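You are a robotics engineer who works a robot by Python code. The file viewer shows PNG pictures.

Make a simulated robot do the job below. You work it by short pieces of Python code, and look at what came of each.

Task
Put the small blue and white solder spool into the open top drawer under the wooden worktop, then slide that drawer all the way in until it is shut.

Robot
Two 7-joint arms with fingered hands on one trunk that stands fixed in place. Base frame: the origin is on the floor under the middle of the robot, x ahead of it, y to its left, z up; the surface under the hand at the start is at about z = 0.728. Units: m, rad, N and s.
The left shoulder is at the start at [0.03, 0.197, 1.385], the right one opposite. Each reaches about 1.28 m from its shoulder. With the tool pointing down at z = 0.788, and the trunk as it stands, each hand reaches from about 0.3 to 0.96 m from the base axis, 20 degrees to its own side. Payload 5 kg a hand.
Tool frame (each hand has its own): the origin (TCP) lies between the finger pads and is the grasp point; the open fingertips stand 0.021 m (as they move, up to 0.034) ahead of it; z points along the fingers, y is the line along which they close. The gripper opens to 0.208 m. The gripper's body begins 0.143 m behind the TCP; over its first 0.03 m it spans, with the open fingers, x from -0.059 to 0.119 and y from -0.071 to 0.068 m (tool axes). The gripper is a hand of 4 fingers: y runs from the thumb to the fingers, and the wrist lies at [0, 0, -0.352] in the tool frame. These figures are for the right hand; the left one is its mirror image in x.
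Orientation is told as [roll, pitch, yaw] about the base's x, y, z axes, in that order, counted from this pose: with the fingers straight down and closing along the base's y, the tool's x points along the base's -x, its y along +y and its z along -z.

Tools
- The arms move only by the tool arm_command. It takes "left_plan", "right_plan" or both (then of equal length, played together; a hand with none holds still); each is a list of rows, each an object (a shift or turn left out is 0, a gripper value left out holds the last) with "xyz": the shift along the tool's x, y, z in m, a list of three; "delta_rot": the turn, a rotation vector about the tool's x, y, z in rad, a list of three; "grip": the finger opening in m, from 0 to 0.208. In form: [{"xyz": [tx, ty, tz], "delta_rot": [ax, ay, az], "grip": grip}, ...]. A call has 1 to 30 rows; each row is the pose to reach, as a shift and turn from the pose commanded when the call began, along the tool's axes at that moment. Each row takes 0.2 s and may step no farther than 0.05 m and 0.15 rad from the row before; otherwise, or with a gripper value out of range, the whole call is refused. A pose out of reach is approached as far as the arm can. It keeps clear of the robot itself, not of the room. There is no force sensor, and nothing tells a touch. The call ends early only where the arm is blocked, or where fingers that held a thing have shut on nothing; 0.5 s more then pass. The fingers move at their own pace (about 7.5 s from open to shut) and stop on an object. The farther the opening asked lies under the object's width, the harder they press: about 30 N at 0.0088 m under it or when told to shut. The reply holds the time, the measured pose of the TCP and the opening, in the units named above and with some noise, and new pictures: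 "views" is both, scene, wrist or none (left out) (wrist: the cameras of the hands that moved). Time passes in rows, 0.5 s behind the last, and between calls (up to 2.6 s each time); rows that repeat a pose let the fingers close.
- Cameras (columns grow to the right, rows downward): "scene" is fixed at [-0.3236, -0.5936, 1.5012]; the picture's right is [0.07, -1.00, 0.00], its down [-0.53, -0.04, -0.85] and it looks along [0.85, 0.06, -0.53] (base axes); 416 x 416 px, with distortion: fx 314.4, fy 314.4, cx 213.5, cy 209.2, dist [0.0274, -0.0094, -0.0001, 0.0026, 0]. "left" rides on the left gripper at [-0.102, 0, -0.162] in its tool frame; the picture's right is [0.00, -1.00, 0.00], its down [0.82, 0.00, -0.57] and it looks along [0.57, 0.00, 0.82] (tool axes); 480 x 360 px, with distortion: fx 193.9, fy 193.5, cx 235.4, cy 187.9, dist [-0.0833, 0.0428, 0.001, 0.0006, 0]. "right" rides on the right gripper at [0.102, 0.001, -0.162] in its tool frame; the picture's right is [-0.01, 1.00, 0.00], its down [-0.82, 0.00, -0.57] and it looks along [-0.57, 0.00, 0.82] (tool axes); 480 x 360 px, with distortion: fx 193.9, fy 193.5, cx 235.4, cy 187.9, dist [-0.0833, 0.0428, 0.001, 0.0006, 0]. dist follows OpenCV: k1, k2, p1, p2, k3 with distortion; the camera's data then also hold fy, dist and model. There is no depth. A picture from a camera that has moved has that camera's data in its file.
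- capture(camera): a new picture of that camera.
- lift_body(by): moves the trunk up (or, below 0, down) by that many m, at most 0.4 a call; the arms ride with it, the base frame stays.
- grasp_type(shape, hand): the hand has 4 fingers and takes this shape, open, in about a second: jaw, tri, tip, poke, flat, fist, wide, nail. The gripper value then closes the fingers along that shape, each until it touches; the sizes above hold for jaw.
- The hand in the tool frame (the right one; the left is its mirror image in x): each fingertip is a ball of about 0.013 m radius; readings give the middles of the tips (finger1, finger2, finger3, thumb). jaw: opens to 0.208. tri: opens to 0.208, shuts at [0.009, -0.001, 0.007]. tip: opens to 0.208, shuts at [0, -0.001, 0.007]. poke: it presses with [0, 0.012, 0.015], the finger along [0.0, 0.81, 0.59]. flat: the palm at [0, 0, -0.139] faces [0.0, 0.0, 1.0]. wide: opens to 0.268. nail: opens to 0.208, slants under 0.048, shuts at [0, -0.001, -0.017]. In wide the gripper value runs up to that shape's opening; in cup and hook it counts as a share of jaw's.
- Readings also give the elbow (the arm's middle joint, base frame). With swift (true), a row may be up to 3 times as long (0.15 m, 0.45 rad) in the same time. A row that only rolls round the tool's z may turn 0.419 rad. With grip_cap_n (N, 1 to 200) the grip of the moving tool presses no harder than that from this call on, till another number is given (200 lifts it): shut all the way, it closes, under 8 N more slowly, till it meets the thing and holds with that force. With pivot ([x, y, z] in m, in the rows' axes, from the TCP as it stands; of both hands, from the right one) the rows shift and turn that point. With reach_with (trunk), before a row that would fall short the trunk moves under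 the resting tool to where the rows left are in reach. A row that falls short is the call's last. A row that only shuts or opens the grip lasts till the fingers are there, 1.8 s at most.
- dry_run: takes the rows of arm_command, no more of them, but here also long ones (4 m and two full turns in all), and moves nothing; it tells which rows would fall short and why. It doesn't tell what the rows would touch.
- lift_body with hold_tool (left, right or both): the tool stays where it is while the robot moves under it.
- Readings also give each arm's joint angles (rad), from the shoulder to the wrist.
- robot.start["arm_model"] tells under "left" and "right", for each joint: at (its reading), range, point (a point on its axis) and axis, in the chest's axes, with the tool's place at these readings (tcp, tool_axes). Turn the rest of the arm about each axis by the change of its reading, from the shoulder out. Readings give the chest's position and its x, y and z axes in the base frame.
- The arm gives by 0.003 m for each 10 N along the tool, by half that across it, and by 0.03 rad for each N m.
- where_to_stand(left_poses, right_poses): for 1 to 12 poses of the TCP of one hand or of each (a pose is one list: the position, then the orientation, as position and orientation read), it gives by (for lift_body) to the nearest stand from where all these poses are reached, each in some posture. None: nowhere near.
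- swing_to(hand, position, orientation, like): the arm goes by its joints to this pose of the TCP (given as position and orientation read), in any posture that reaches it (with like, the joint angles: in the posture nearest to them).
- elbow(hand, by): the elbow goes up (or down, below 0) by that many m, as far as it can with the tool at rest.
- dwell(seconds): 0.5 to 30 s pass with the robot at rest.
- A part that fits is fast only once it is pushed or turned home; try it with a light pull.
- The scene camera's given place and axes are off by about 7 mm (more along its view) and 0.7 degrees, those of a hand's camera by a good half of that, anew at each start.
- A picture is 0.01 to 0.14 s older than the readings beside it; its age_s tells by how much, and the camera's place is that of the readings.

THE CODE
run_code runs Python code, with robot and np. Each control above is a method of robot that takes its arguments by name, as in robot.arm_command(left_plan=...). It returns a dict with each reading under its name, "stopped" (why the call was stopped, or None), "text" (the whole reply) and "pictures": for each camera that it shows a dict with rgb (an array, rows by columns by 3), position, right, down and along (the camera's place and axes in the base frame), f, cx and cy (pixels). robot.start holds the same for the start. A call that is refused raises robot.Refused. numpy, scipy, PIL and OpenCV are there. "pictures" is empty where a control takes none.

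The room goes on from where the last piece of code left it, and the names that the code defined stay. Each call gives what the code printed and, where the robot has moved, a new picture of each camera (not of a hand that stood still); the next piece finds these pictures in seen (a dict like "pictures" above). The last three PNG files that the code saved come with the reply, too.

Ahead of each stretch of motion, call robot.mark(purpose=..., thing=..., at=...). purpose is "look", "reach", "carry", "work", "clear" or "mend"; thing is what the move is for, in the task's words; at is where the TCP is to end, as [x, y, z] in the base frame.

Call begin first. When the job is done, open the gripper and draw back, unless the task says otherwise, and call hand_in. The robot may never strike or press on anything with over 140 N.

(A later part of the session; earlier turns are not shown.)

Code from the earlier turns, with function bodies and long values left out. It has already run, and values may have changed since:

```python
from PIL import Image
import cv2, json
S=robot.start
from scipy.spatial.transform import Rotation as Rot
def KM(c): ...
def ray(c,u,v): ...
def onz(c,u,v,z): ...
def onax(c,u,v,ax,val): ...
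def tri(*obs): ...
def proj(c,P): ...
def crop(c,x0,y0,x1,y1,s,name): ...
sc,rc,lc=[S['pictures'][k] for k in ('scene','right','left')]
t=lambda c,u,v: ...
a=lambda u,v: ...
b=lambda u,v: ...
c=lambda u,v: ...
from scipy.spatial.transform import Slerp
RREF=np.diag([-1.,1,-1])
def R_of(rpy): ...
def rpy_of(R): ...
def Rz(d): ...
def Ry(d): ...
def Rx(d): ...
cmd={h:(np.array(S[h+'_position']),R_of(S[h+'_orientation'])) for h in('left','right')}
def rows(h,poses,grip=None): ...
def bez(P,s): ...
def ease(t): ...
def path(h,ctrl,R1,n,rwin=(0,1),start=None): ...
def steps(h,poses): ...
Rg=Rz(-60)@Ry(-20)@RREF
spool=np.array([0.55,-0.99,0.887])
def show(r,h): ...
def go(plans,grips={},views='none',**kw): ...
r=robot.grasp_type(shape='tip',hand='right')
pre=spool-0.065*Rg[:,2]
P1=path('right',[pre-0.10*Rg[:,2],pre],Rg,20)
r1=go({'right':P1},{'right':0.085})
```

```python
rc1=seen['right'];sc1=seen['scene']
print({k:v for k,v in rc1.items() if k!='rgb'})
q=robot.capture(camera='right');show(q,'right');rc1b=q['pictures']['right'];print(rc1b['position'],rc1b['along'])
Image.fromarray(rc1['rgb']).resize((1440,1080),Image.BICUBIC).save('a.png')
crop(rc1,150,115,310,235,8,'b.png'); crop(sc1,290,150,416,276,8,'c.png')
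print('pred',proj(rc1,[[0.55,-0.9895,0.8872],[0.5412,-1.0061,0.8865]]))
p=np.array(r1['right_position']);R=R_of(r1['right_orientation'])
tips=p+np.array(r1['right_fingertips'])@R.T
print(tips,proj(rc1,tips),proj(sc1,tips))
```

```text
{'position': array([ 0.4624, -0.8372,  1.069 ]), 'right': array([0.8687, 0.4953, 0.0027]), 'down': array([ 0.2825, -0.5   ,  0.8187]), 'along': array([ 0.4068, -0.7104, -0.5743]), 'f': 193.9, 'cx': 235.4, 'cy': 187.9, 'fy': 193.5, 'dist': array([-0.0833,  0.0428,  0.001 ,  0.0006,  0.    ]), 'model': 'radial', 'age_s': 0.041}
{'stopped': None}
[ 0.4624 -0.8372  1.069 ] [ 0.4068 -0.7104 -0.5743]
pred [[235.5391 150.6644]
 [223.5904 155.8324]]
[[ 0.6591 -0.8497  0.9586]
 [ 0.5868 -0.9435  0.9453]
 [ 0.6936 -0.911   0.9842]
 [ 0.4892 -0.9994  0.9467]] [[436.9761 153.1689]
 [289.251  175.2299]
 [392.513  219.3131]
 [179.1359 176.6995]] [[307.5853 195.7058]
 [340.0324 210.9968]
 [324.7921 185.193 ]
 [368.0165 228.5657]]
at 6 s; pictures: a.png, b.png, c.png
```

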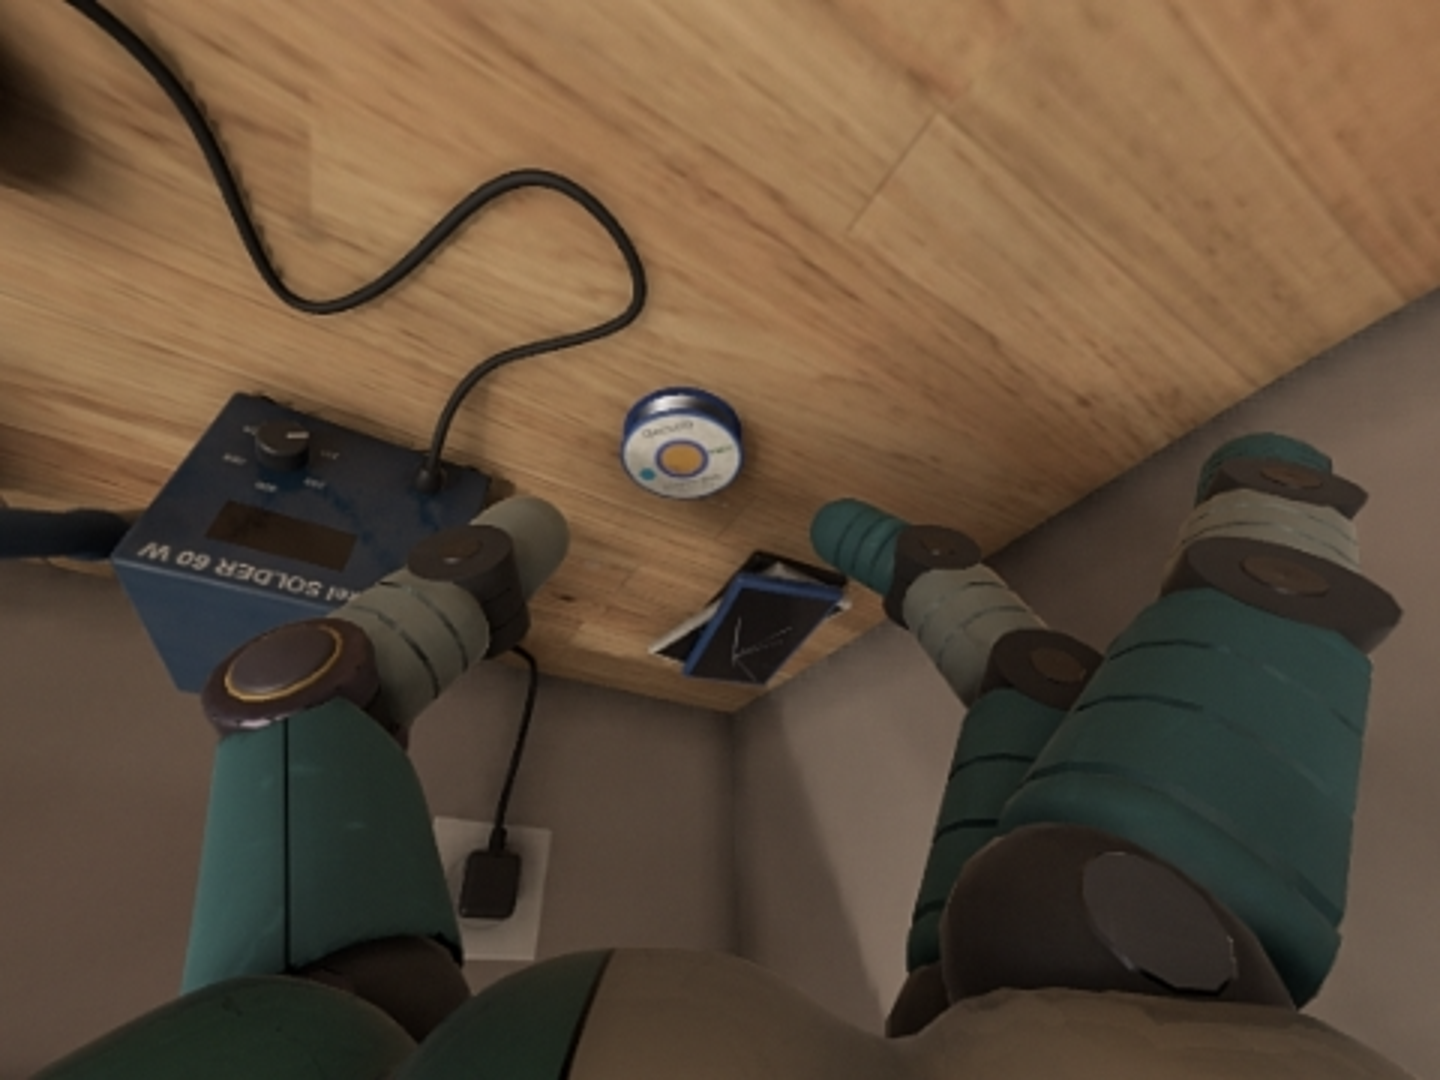

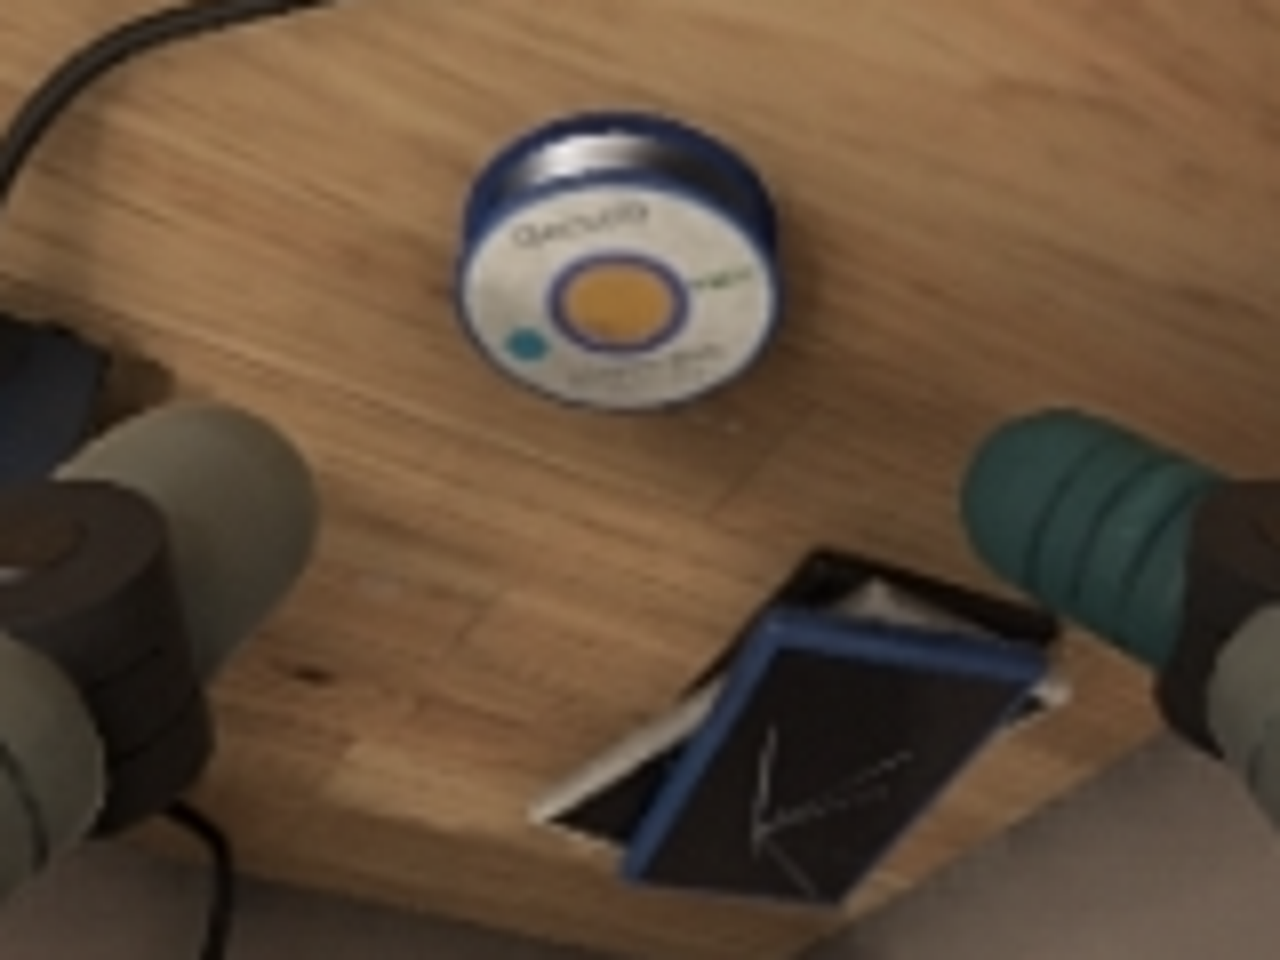

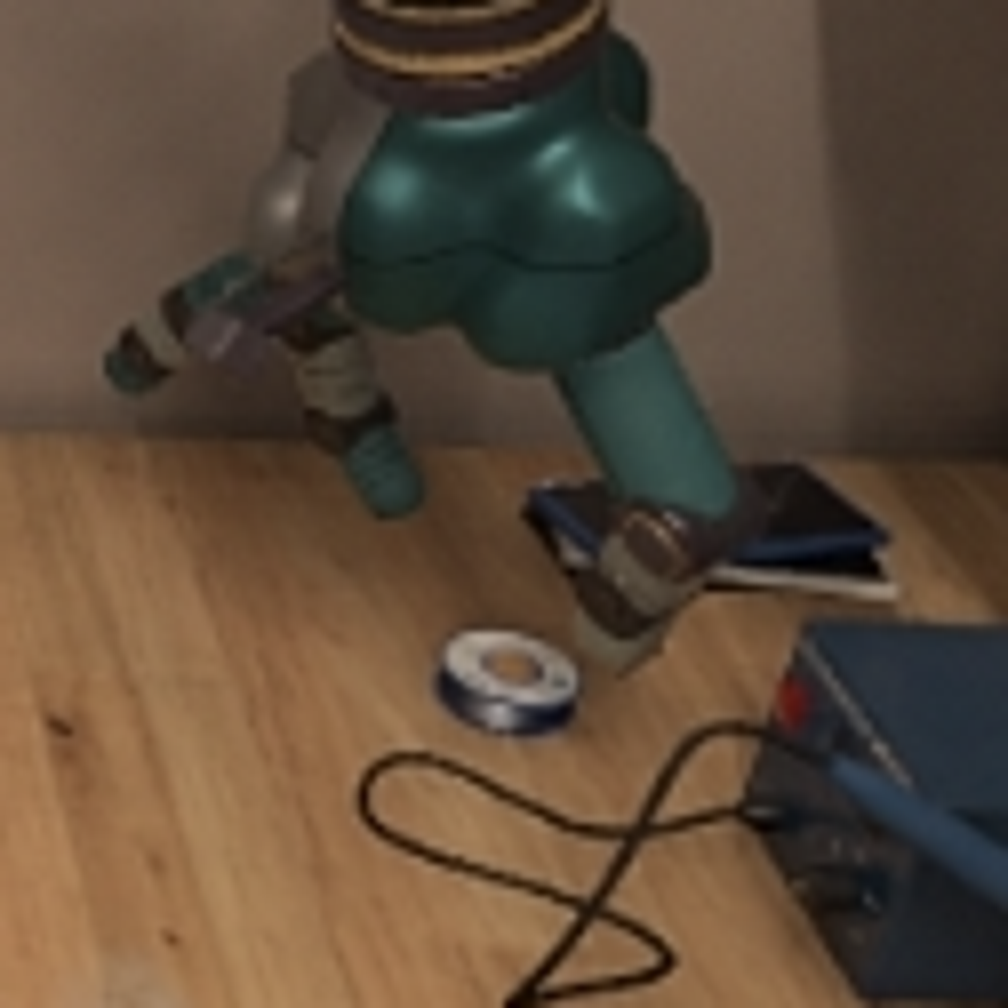

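```python
def ortho(c,z,x0,x1,y0,y1,res):
    xs=np.arange(x0,x1,res);ys=np.arange(y0,y1,res)
    X,Y=np.meshgrid(xs,ys,indexing='ij')
    uv=proj(c,np.stack([X.ravel(),Y.ravel(),np.full(X.size,z)],1)).reshape(*X.shape,2).astype(np.float32)
    return cv2.remap(c['rgb'],uv[...,0],uv[...,1],cv2.INTER_CUBIC)
box=(0.35,0.77,-1.2,-0.68,0.0006)
o0=ortho(rc,0.865,*box);o1=ortho(rc1b,0.865,*box)
def enh(o): return np.clip((o.astype(float)-cv2.GaussianBlur(o,(0,0),25))*3+cv2.GaussianBlur(o,(0,0),25),0,255).astype(np.uint8)
Image.fromarray(enh(o0)).save('a.png');Image.fromarray(enh(o1)).save('b.png')
crop(sc,200,120,320,185,10,'c.png')
for h in('right','left'):
    p=np.array(S[h+'_position']);R=R_of(S[h+'_orientation'])
    tp=p+np.array(S[h+'_fingertips'])@R.T
    print(h,proj(sc,tp),(proj(S['pictures'][h],tp)+.5)*3)
```

```text
right [[217.3552 167.9509]
 [217.9973 162.863 ]
 [218.6864 157.9452]
 [298.9222 164.1454]] [[1074.907   421.0063]
 [1038.8223  522.4875]
 [1009.4279  605.006 ]
 [ 364.3837  528.8912]]
left [[ 21.2271 150.0847]
 [ 14.0892 154.4532]
 [  6.7258 159.064 ]
 [ 88.234  156.2553]] [[ 335.6862  426.4827]
 [ 372.4034  527.6985]
 [ 404.5852  610.1472]
 [1050.7489  531.6524]]
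at 6 s; pictures: a.png, b.png, c.png
```

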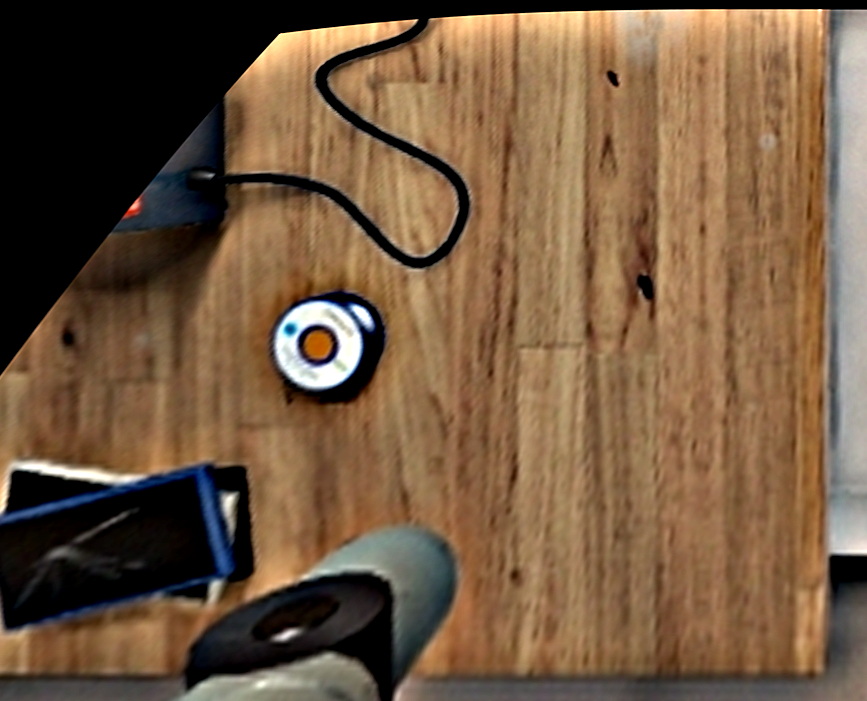

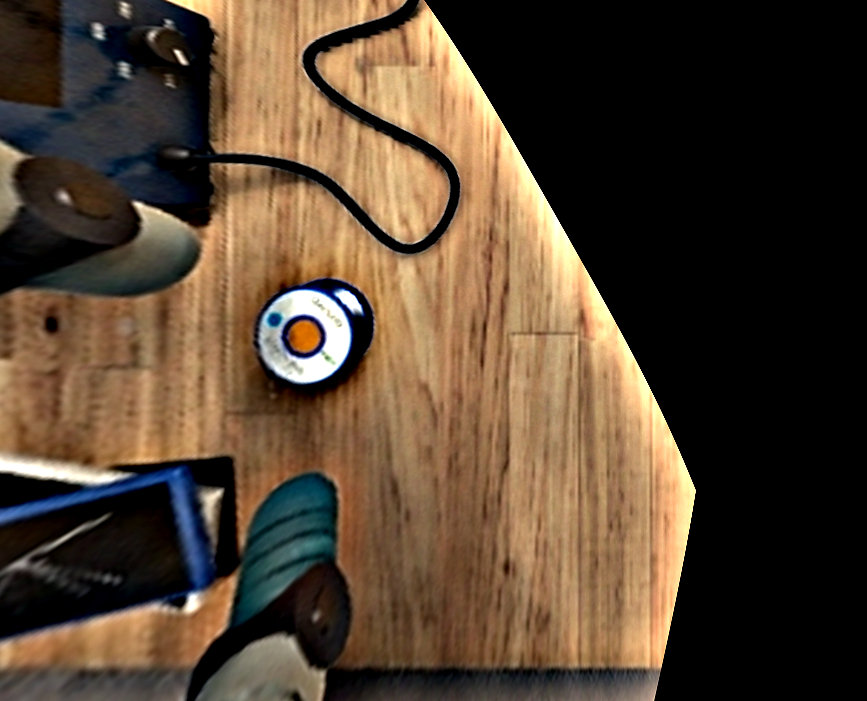

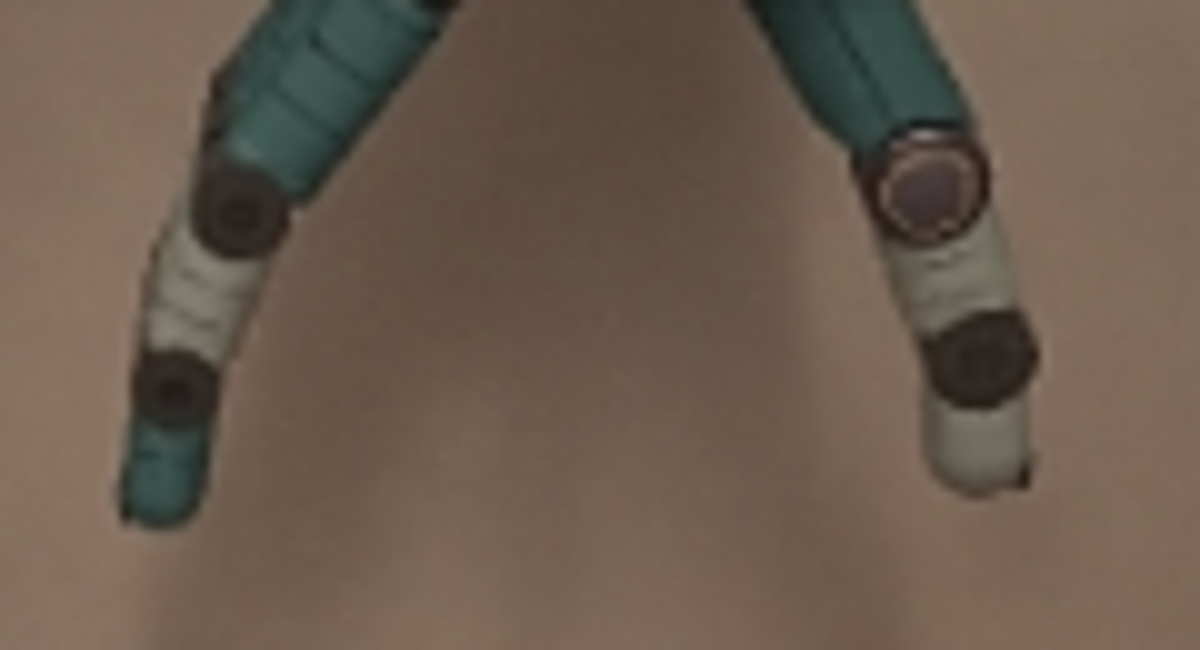

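```python
from scipy.optimize import least_squares
def hp(o):
    g=cv2.cvtColor(o,cv2.COLOR_RGB2GRAY).astype(np.float32);return cv2.GaussianBlur(g,(0,0),2)-cv2.GaussianBlur(g,(0,0),12)
g0,g1=hp(o0),hp(o1)
plane=[]
for (u,v) in [(68,337),(140,345),(145,382),(520,347),(575,345),(516,575),(415,88),(385,405),(500,490),(600,440),(440,470)]:
    w=24;T=g0[v-w:v+w,u-w:u+w];m=14;uu,vv=u-11,v-13
    Q=cv2.matchTemplate(g1[vv-w-m:vv+w+m,uu-w-m:uu+w+m],T,cv2.TM_CCOEFF_NORMED);_,mx,_,l=cv2.minMaxLoc(Q)
    u1,v1=uu+l[0]-m,vv+l[1]-m
    print((u,v),u1-u,v1-v,round(mx,2))
    W=lambda u,v:[box[0]+v*box[4],box[2]+u*box[4],0.865]
    if mx>0.7: plane.append([('r0',*proj(rc,W(u,v))[0]),('r1',*proj(rc1b,W(u1,v1))[0])])
T3=lambda u,v:((u+.5)/3-.5,(v+.5)/3-.5)
B1=lambda u,v:(150+(u+.5)/8-.5,115+(v+.5)/8-.5)
plane+= [[('s',*T3(783,612)),('r0',*T3(657,579))],[('s',*T3(893,722)),('r0',*T3(489,318))],[('s',*T3(934,802)),('r0',*T3(415,99))],[('r0',*b(155,1072)[1:]),('r1',*T3(732,714))]]
free={'spool':[('s',*a(338,432)[1:]),('r0',*b(655,513)[1:]),('r1',*B1(619,303))],
 'dot':[('s',*a(399,452)[1:]),('r0',*b(581,480)[1:]),('r1',*B1(528,344))],
 'hfar':[('s',*T3(456,735)),('l0',*T3(1024,253))],'hnear':[('s',*T3(414,849)),('l0',*T3(968,470))],
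 'fnt':[('s',*T3(403,916)),('l0',*T3(989,620))],'fnb':[('s',*T3(419,1007)),('l0',*T3(949,552))]}
plane.append([('s',*c(912,640)[1:]),('l0',*T3(1353,650))])
def tipsW(r,h): return np.array(r[h+'_position'])+np.array(r[h+'_fingertips'])@R_of(r[h+'_orientation']).T
t0=tipsW(S,'right');t1=tipsW(r1,'right');tl=tipsW(S,'left')
known=[(t0[0],'s',215.7,168.0,1),(t0[3],'s',297.2,164.0,1),(tl[3],'s',*T3(263,472),1),(t1[1],'s',290+393/8-.5,150+488/8-.5,1),(t1[0],'s',290+130/8-.5,150+368/8-.5,1),
 (t1[1],'r1',*B1(1058,505),2.5),(t1[3],'r1',*B1(212,510),2.5),(t0[3],'r0',*T3(362,538),3),(t0[0],'r0',*T3(1052,440),3),(tl[3],'l0',*T3(1048,525),3),(tl[0],'l0',*T3(315,418),3)]
cams={'s':(sc,0),'r0':(rc,1),'r1':(rc1,1),'l0':(lc,2)}
def adj(cm,d):
    A=np.stack([cm['right'],cm['down'],cm['along']],1);A2=A@Rot.from_rotvec(d[3:]).as_matrix()
    o=dict(cm);o['position']=cm['position']+A@d[:3];o['right'],o['down'],o['along']=A2.T;return o
x0=np.r_[np.zeros(18),0.865,np.concatenate([onz(cams[o[0][0]][0],o[0][1],o[0][2],.865)[:2] for o in plane]),np.concatenate([tri(*[(cams[k][0],u,v) for k,u,v in o])[0] for o in free.values()])]
def res(x):
    C={k:adj(cm,x[6*i:6*i+6]) for k,(cm,i) in cams.items()};r=[]
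    r+=list(x[:6]/np.array([.005,.005,.008,.009,.009,.009]))+list(x[6:12]/np.array([.003]*3+[.006]*3))+list(x[12:18]/np.array([.003]*3+[.006]*3))
    j=19
    for o in plane:
        P=[x[j],x[j+1],x[18]];j+=2
        for k,u,v in o:r+=list((proj(C[k],P)[0]-[u,v])/.5)
    for o in free.values():
        P=x[j:j+3];j+=3
        for k,u,v in o:r+=list((proj(C[k],P)[0]-[u,v])/.5)
    for P,k,u,v,s in known:r+=list((proj(C[k],P)[0]-[u,v])/s)
    return np.array(r)
sol=least_squares(res,x0,loss='soft_l1',f_scale=2,x_scale=0.01);x=sol.x
sd=np.sqrt(np.diag(np.linalg.inv(sol.jac.T@sol.jac)))
print(x[:18].reshape(3,6),sd[:18].reshape(3,6),'ztop',x[18],sd[18]);print(dict(zip(free,x[-18:].reshape(-1,3))),sd[-18:-15]);print(res(x).round(1))
D={'scene':x[:6],'right':x[6:12],'left':x[12:18]}
C1=adj(rc1,D['right']);sp=x[-18:-15]
print([np.linalg.norm(onz(C1,*B1(*uv),sp[2])-sp).round(4) for uv in [(453,295),(786,295),(620,413)]])
for z in (0.860,0.863,0.866,0.869): print(z,np.linalg.norm((onz(C1,*B1(620,112),z)-sp)[:2]))
```

```text
(68, 337) -17 -15 0.81
(140, 345) -15 -12 0.92
(145, 382) -15 -14 0.97
(520, 347) -9 -13 0.97
(575, 345) -8 -12 0.96
(516, 575) -8 -9 0.94
(415, 88) -10 -17 0.98
(385, 405) -10 -11 0.94
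(500, 490) -8 -12 0.96
(600, 440) -7 -11 0.96
(440, 470) -10 -11 0.96
[[ 0.0001  0.0021 -0.001   0.0023  0.0032  0.0059]
 [ 0.0052 -0.0022 -0.0059  0.005  -0.0038  0.0025]
 [ 0.0015  0.001   0.0014 -0.0042  0.0051 -0.0012]] [[0.0038 0.0038 0.003  0.0038 0.0035 0.0031]
 [0.0015 0.0013 0.0015 0.0035 0.0039 0.0028]
 [0.002  0.0019 0.0022 0.0047 0.0033 0.0039]] ztop 0.8692159641884638 0.0018575395750327804
{'spool': array([ 0.5421, -0.9893,  0.8883]), 'dot': array([ 0.5334, -1.0059,  0.8875]), 'hfar': array([ 0.5989, -0.293 ,  0.7588]), 'hnear': array([ 0.3978, -0.2952,  0.7613]), 'fnt': array([ 0.2515, -0.334 ,  0.8256]), 'fnb': array([ 0.2524, -0.3329,  0.6962])} [0.0017 0.0024 0.0029]
[ 0.   0.4 -0.1  0.3  0.4  0.7  1.7 -0.7 -2.   0.8 -0.6  0.4  0.5  0.3
  0.5 -0.7  0.8 -0.2 -0.1 -0.8  0.8  0.3  0.2  0.  -0.2  0.2 -0.1 -0.7
  0.6  0.2 -0.4  0.1  0.1 -0.1 -0.3  0.6 -0.1 -0.2 -0.1  0.3 -0.1 -0.2
  0.1 -0.3  0.1  0.   0.2  0.3 -0.2 -0.1 -0.1 -0.3  0.1  0.1 -0.1  0.5
 -0.1 -0.2 -0.3  0.1  0.1 -0.1 -0.4 -0.2 -0.3 -0.1  0.3  0.3  0.2  0.1
 -0.2 -0.2 -0.2 -0.1  0.   0.4 -0.3 -0.4 -0.3  0.3  0.3 -0.1 -0.1  0.2
  0.1 -0.3  0.1  0.3 -0.1  0.2  0.3 -0.2 -0.   0.3  0.1 -0.1 -0.1  0.
  0.1 -0.  -0.1  0.  -0.2  0.1  0.2 -0.1  0.4 -0.2 -0.6  0.2  0.4 -0.
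  0.2 -0.2 -0.4  0.   0.1 -0.2  0.5 -0.2  0.7  0.3  0.2  0.8  0.1  0.1
 -0.2 -0.7 -0.3  0.1  1.   0. ]
[np.float64(0.0269), np.float64(0.0269), np.float64(0.0265)]
0.86 0.01636792678809027
0.863 0.01866752663721306
0.866 0.020968134394021083
0.869 0.023269451110507197
at 6 s; pictures: none, as the robot has not moved
```

```python
def avg(cam,n=6):
    ps=[robot.capture(camera=cam)['pictures'][cam] for _ in range(n)]
    o=dict(ps[-1]);o['rgb']=np.mean([p['rgb'] for p in ps],0).round().astype(np.uint8);return o
ra=avg('right');sa=avg('scene')
def over(cm,cx,cy,w,s,curves):
    x0,y0=int(cx-w),int(cy-w)
    im=np.array(Image.fromarray(cm['rgb']).crop((x0,y0,x0+2*w,y0+2*w)).resize((2*w*s,2*w*s),Image.BICUBIC))
    for P,col in curves:
        for u,v in proj(cm,P): cv2.circle(im,(int(round((u+.5-x0)*s)),int(round((v+.5-y0)*s))),1,col,-1)
    return im
th=np.linspace(0,2*np.pi,70)
circ=lambda c,r,z:np.stack([c[0]+r*np.cos(th),c[1]+r*np.sin(th),np.full(70,z)],1)
cv=[(circ(sp,.027,.8875),(255,0,0)),(circ(sp,.027,.8692),(0,255,0))]
ims=[over(adj(ra,D['right']),227,148,30,10,cv),over(adj(rc,D['right']),83,123,20,15,cv),over(adj(sc,D['scene']),353,235,15,20,cv)]
Image.fromarray(np.hstack(ims)).save('a.png')
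print(ra['rgb'][125:170,226:229].mean(1).astype(int).tolist())
crop(ra,197,118,257,178,16,'b.png')
```

```text
[[144, 111, 76], [139, 106, 72], [140, 110, 81], [129, 107, 92], [61, 53, 59], [35, 36, 53], [80, 79, 92], [168, 163, 164], [153, 145, 139], [136, 128, 123], [132, 128, 132], [66, 68, 84], [63, 68, 89], [134, 136, 145], [178, 174, 168], [170, 162, 150], [153, 144, 132], [160, 152, 138], [179, 170, 155], [188, 178, 165], [185, 177, 171], [140, 132, 139], [90, 77, 84], [131, 105, 90], [153, 116, 76], [155, 113, 61], [155, 112, 58], [155, 111, 57], [154, 111, 56], [152, 109, 55], [145, 104, 54], [133, 97, 59], [117, 92, 76], [75, 62, 65], [108, 100, 104], [130, 122, 116], [119, 110, 98], [127, 118, 104], [125, 115, 101], [132, 121, 109], [122, 111, 100], [77, 60, 47], [100, 76, 57], [105, 77, 54], [105, 78, 52]]
at 6 s; pictures: a.png, b.png
```

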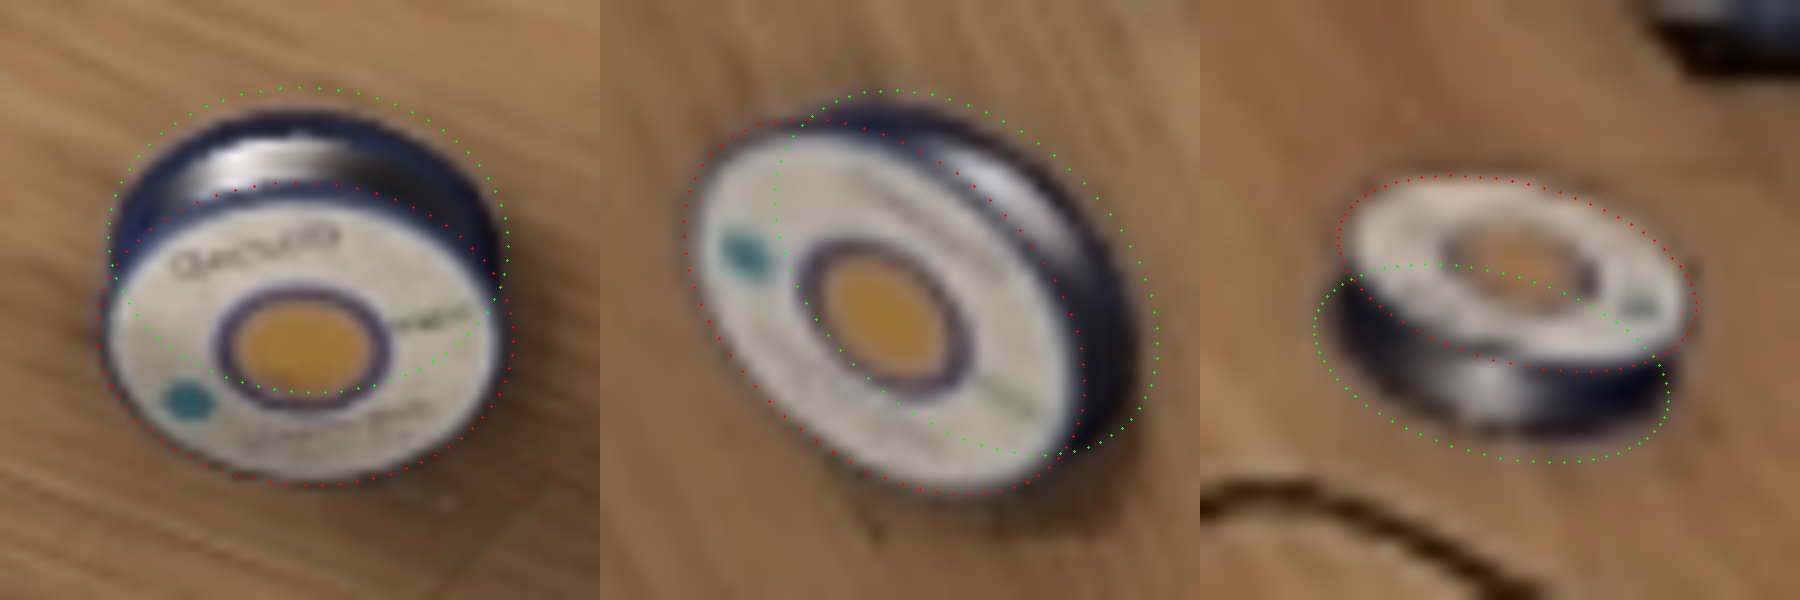

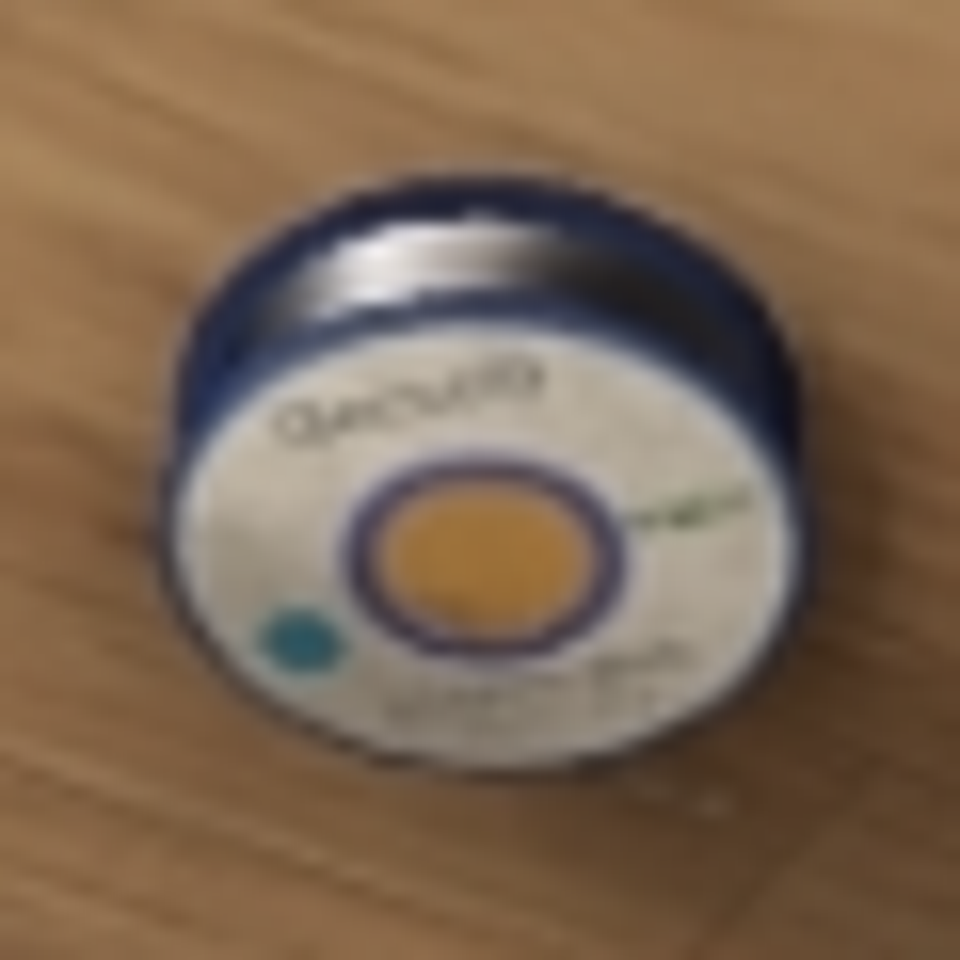

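```python
res2=lambda x:np.r_[res(x),(x[-16]-x[18]-0.0155)/0.0005,(x[-13]-x[18]-0.0152)/0.0005]
sol=least_squares(res2,x,loss='soft_l1',f_scale=2,x_scale=0.01);x=sol.x
D={'scene':x[:6],'right':x[6:12],'left':x[12:18]};sp=x[-18:-15];ztop=x[18];print(D,sp,ztop)
tg=np.array([sp[0]-0.007*Rg[0,2],sp[1]-0.007*Rg[1,2],ztop+0.0215])
off=np.array(r1['right_position'])-cmd['right'][0]
print(tg,off)
assert abs(ztop-0.870)<0.003 and np.linalg.norm(sp[:2]-[0.542,-0.99])<0.004
robot.mark(purpose='reach',thing='solder spool',at=[float(v) for v in tg])
end=tg-off
P2=path('right',[end+[-0.002,0.004,0.03],end],Rg,8)
r2=go({'right':P2},{'right':0.074})
crop(robot.capture(camera='right')['pictures']['right'],150,115,310,235,8,'b.png'); crop(robot.capture(camera='scene')['pictures']['scene'],310,185,400,275,11,'c.png')
```

```text
{'scene': array([-0.0006,  0.0017, -0.002 ,  0.0019,  0.0038,  0.0074]), 'right': array([ 0.0048, -0.0022, -0.0064,  0.0059, -0.0018,  0.0017]), 'left': array([ 0.0014,  0.0011,  0.0013, -0.0048,  0.0046, -0.0002])} [ 0.5432 -0.9913  0.8853] 0.869752147931587
[ 0.542  -0.9892  0.8913] [-0.0013  0.0022  0.004 ]
{'stopped': None, 'time_s': 7.9, 'right_position': [0.5428, -0.9905, 0.8944], 'right_orientation': [-0.001, -0.351, -1.049], 'right_finger_gap': 0.074, 'right_shape': 'tip', 'right_fingertips': [[0.0369, 0.1636, -0.019], [-0.0002, 0.0489, 0.0086], [-0.037, 0.1638, -0.0197], [-0.0003, -0.0522, 0.0062]], 'right_joint angles': [0.88, 0.958, -0.241, 1.079, -0.037, 0.469, -1.478], 'right_elbow': [0.2862, -0.5856, 1.5016], "right joints allow a turn about the tool's z of": [5.061, -1.92], 'chest position': [0.0046, -0.0032, 1.383]}
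right err [-0.0005  0.0009  0.0072] [-0.0021 -0.0002 -0.0021]
at 8 s; pictures: scene, right, b.png, c.png
```

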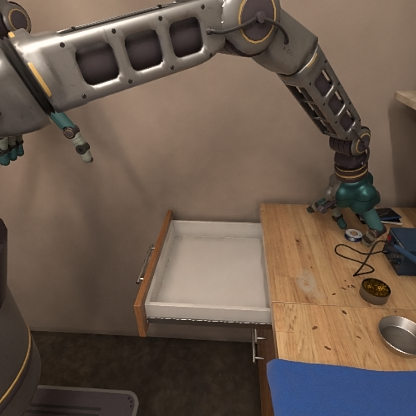

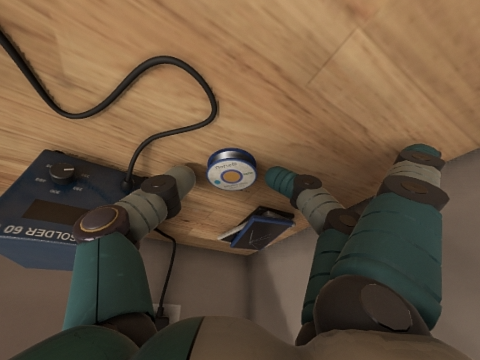

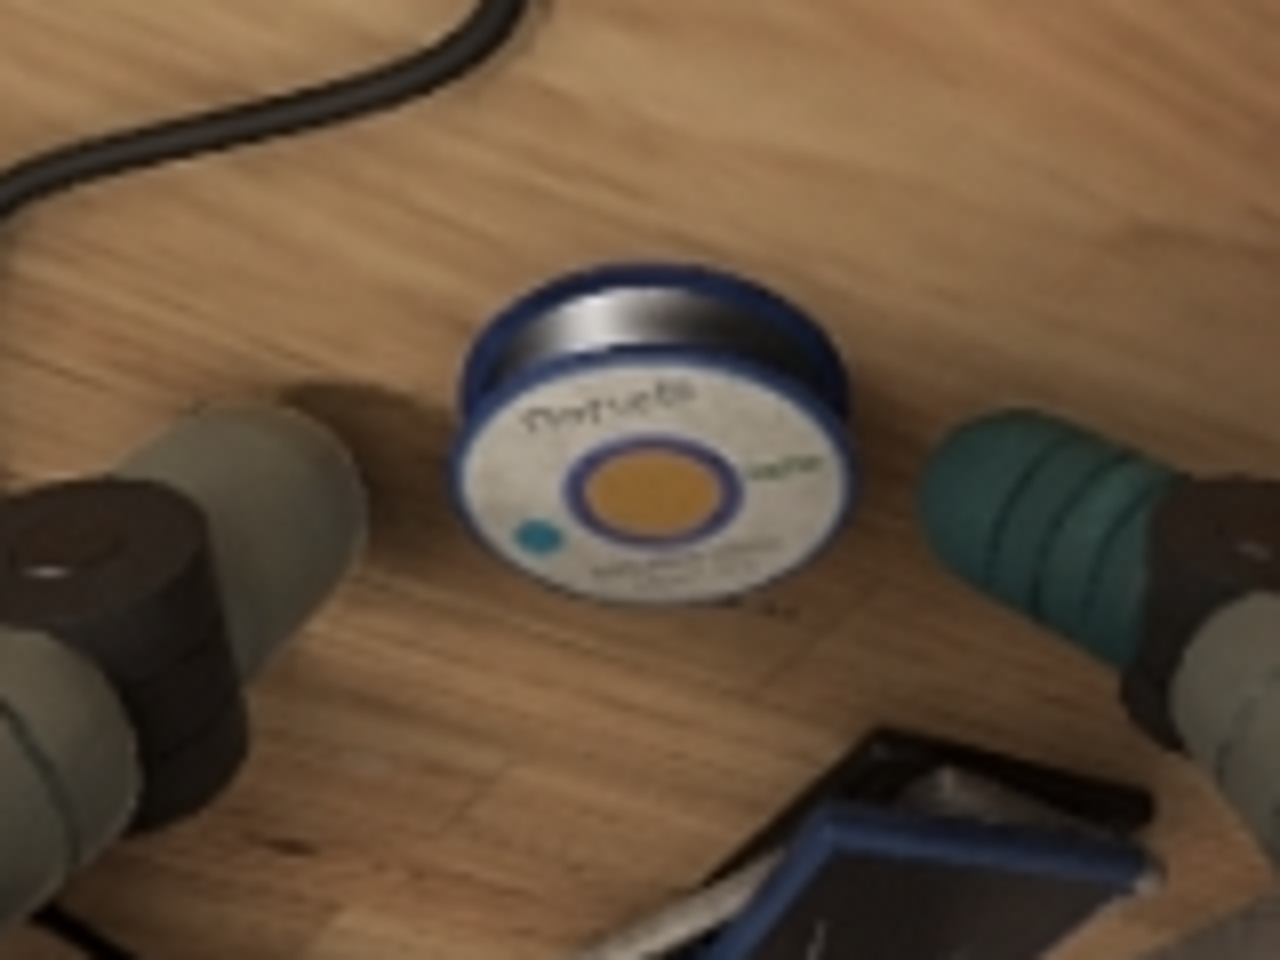

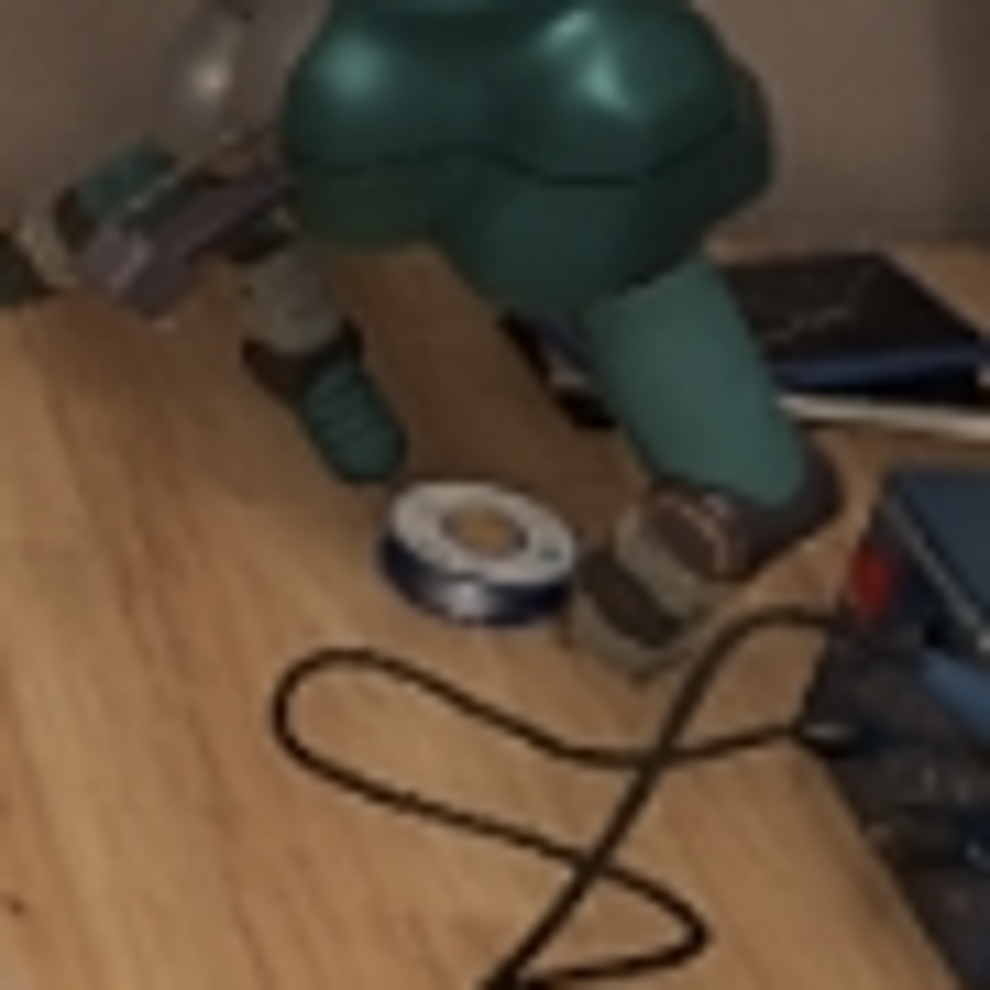

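```python
print(r2['chest axes'], onz(adj(seen['right'],D['right']),*B1(653,492),sp[2]))
p,R=cmd['right']
r3=go({'right':[(p+[0,0,0.002],R),(p+[0,0,0.002],R)]},{'right':0.0},grip_cap_n=12)
print(r3['chest axes']);print(r3['text'][-400:])
crop(robot.capture(camera='right')['pictures']['right'],150,115,310,235,8,'b.png'); crop(robot.capture(camera='scene')['pictures']['scene'],310,185,400,275,11,'c.png')
```

```text
[[1.0, 0.0, -0.0029], [0.0, 1.0, 0.0023], [0.0029, -0.0023, 1.0]] [ 0.5428 -0.9942  0.8853]
{'stopped': None, 'time_s': 8.7, 'right_position': [0.5422, -0.9917, 0.8952], 'right_orientation': [-0.006, -0.352, -1.048], 'right_finger_gap': 0.0625, 'right_shape': 'tip', 'right_fingertips': [[0.0369, 0.1636, -0.019], [-0.0003, 0.0426, 0.0083], [-0.037, 0.1638, -0.0197], [0.0002, -0.047, 0.0061]], 'right_joint angles': [0.876, 0.955, -0.243, 1.084, -0.038, 0.464, -1.478], 'right_elbow': [0.286, -0.5851, 1.4999], "right joints allow a turn about the tool's z of": [5.061, -1.92], 'chest position': [0.005, -0.0041, 1.3829]}
right err [-0.0011 -0.0003  0.006 ] [-0.0054  0.0034 -0.0029]
[[1.0, -0.0001, -0.0031], [0.0001, 1.0, 0.0029], [0.0031, -0.0029, 1.0]]
 [-0.037, 0.1638, -0.0197], [0.0002, -0.047, 0.0061]]
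right_joint angles: [0.876, 0.955, -0.243, 1.084, -0.038, 0.464, -1.478]
right_elbow: [0.286, -0.5851, 1.4999]
right joints allow a turn about the tool's z of: [5.061, -1.92]
trunk travel left (down, up): [-0.237, 0.253]
chest position: [0.005, -0.0041, 1.3829]
chest axes: [[1.0, -0.0001, -0.0031], [0.0001, 1.0, 0.0029], [0.0031, -0.0029, 1.0]]
at 9 s; pictures: scene, right, b.png, c.png
```

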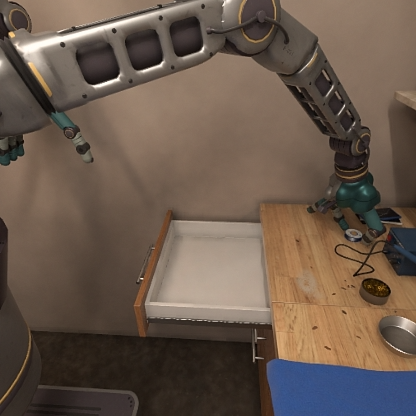

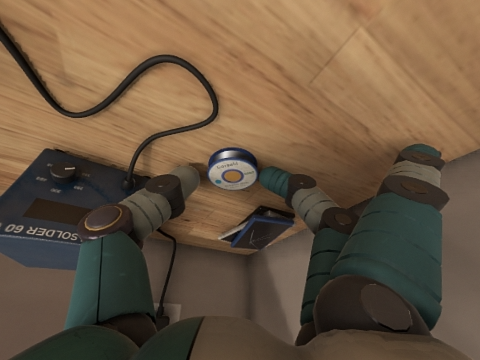

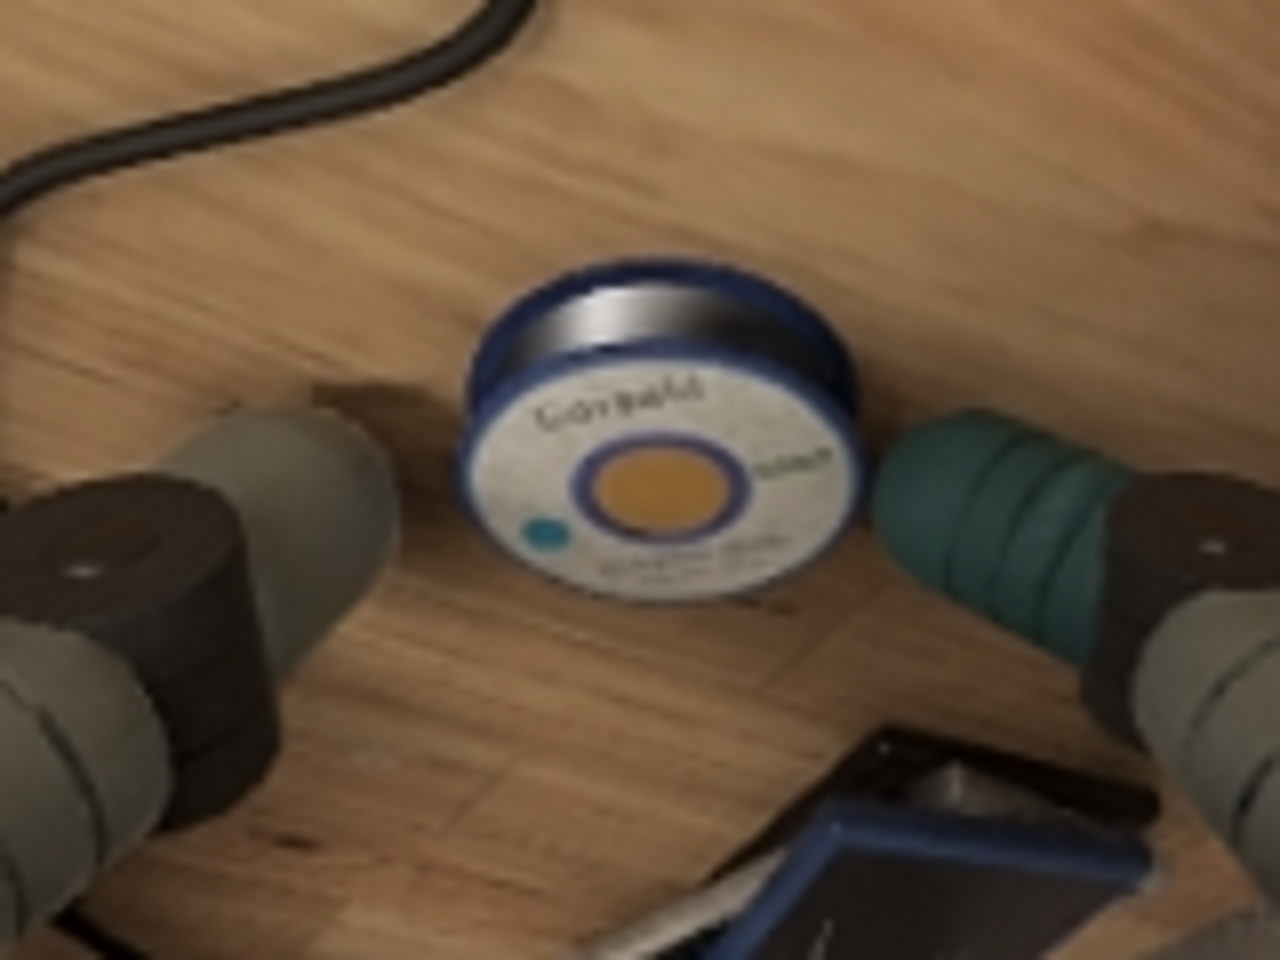

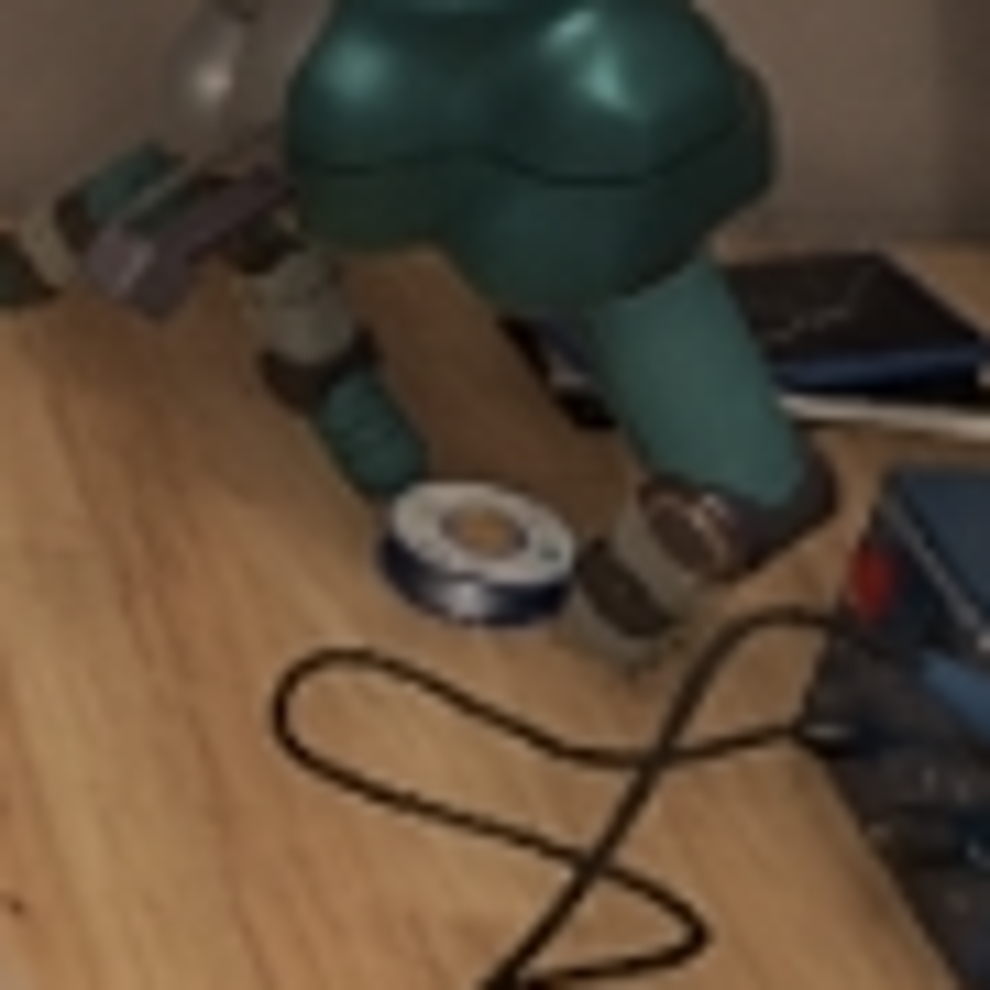

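```python
p,R=cmd['right']
r4=go({'right':[(p,R),(p,R)]},{'right':0.0})
print(r4['chest axes'])
crop(robot.capture(camera='right')['pictures']['right'],150,115,310,235,8,'b.png'); crop(robot.capture(camera='scene')['pictures']['scene'],310,185,400,275,11,'c.png')
```

```text
{'stopped': None, 'time_s': 9.6, 'right_position': [0.5424, -0.9916, 0.8954], 'right_orientation': [-0.008, -0.354, -1.044], 'right_finger_gap': 0.0506, 'right_shape': 'tip', 'right_fingertips': [[0.0369, 0.1609, -0.0162], [0.0003, 0.0366, 0.0082], [-0.037, 0.1597, -0.0165], [0.0, -0.0422, 0.006]], 'right_joint angles': [0.874, 0.955, -0.246, 1.084, -0.038, 0.464, -1.477], 'right_elbow': [0.2857, -0.5841, 1.497], "right joints allow a turn about the tool's z of": [5.061, -1.92], 'chest position': [0.005, -0.004, 1.3829]}
right err [-0.0009 -0.0002  0.0062] [-0.008   0.004   0.0004]
[[1.0, 0.0, -0.0031], [0.0, 1.0, 0.0029], [0.0031, -0.0029, 1.0]]
at 10 s; pictures: scene, right, b.png, c.png
```

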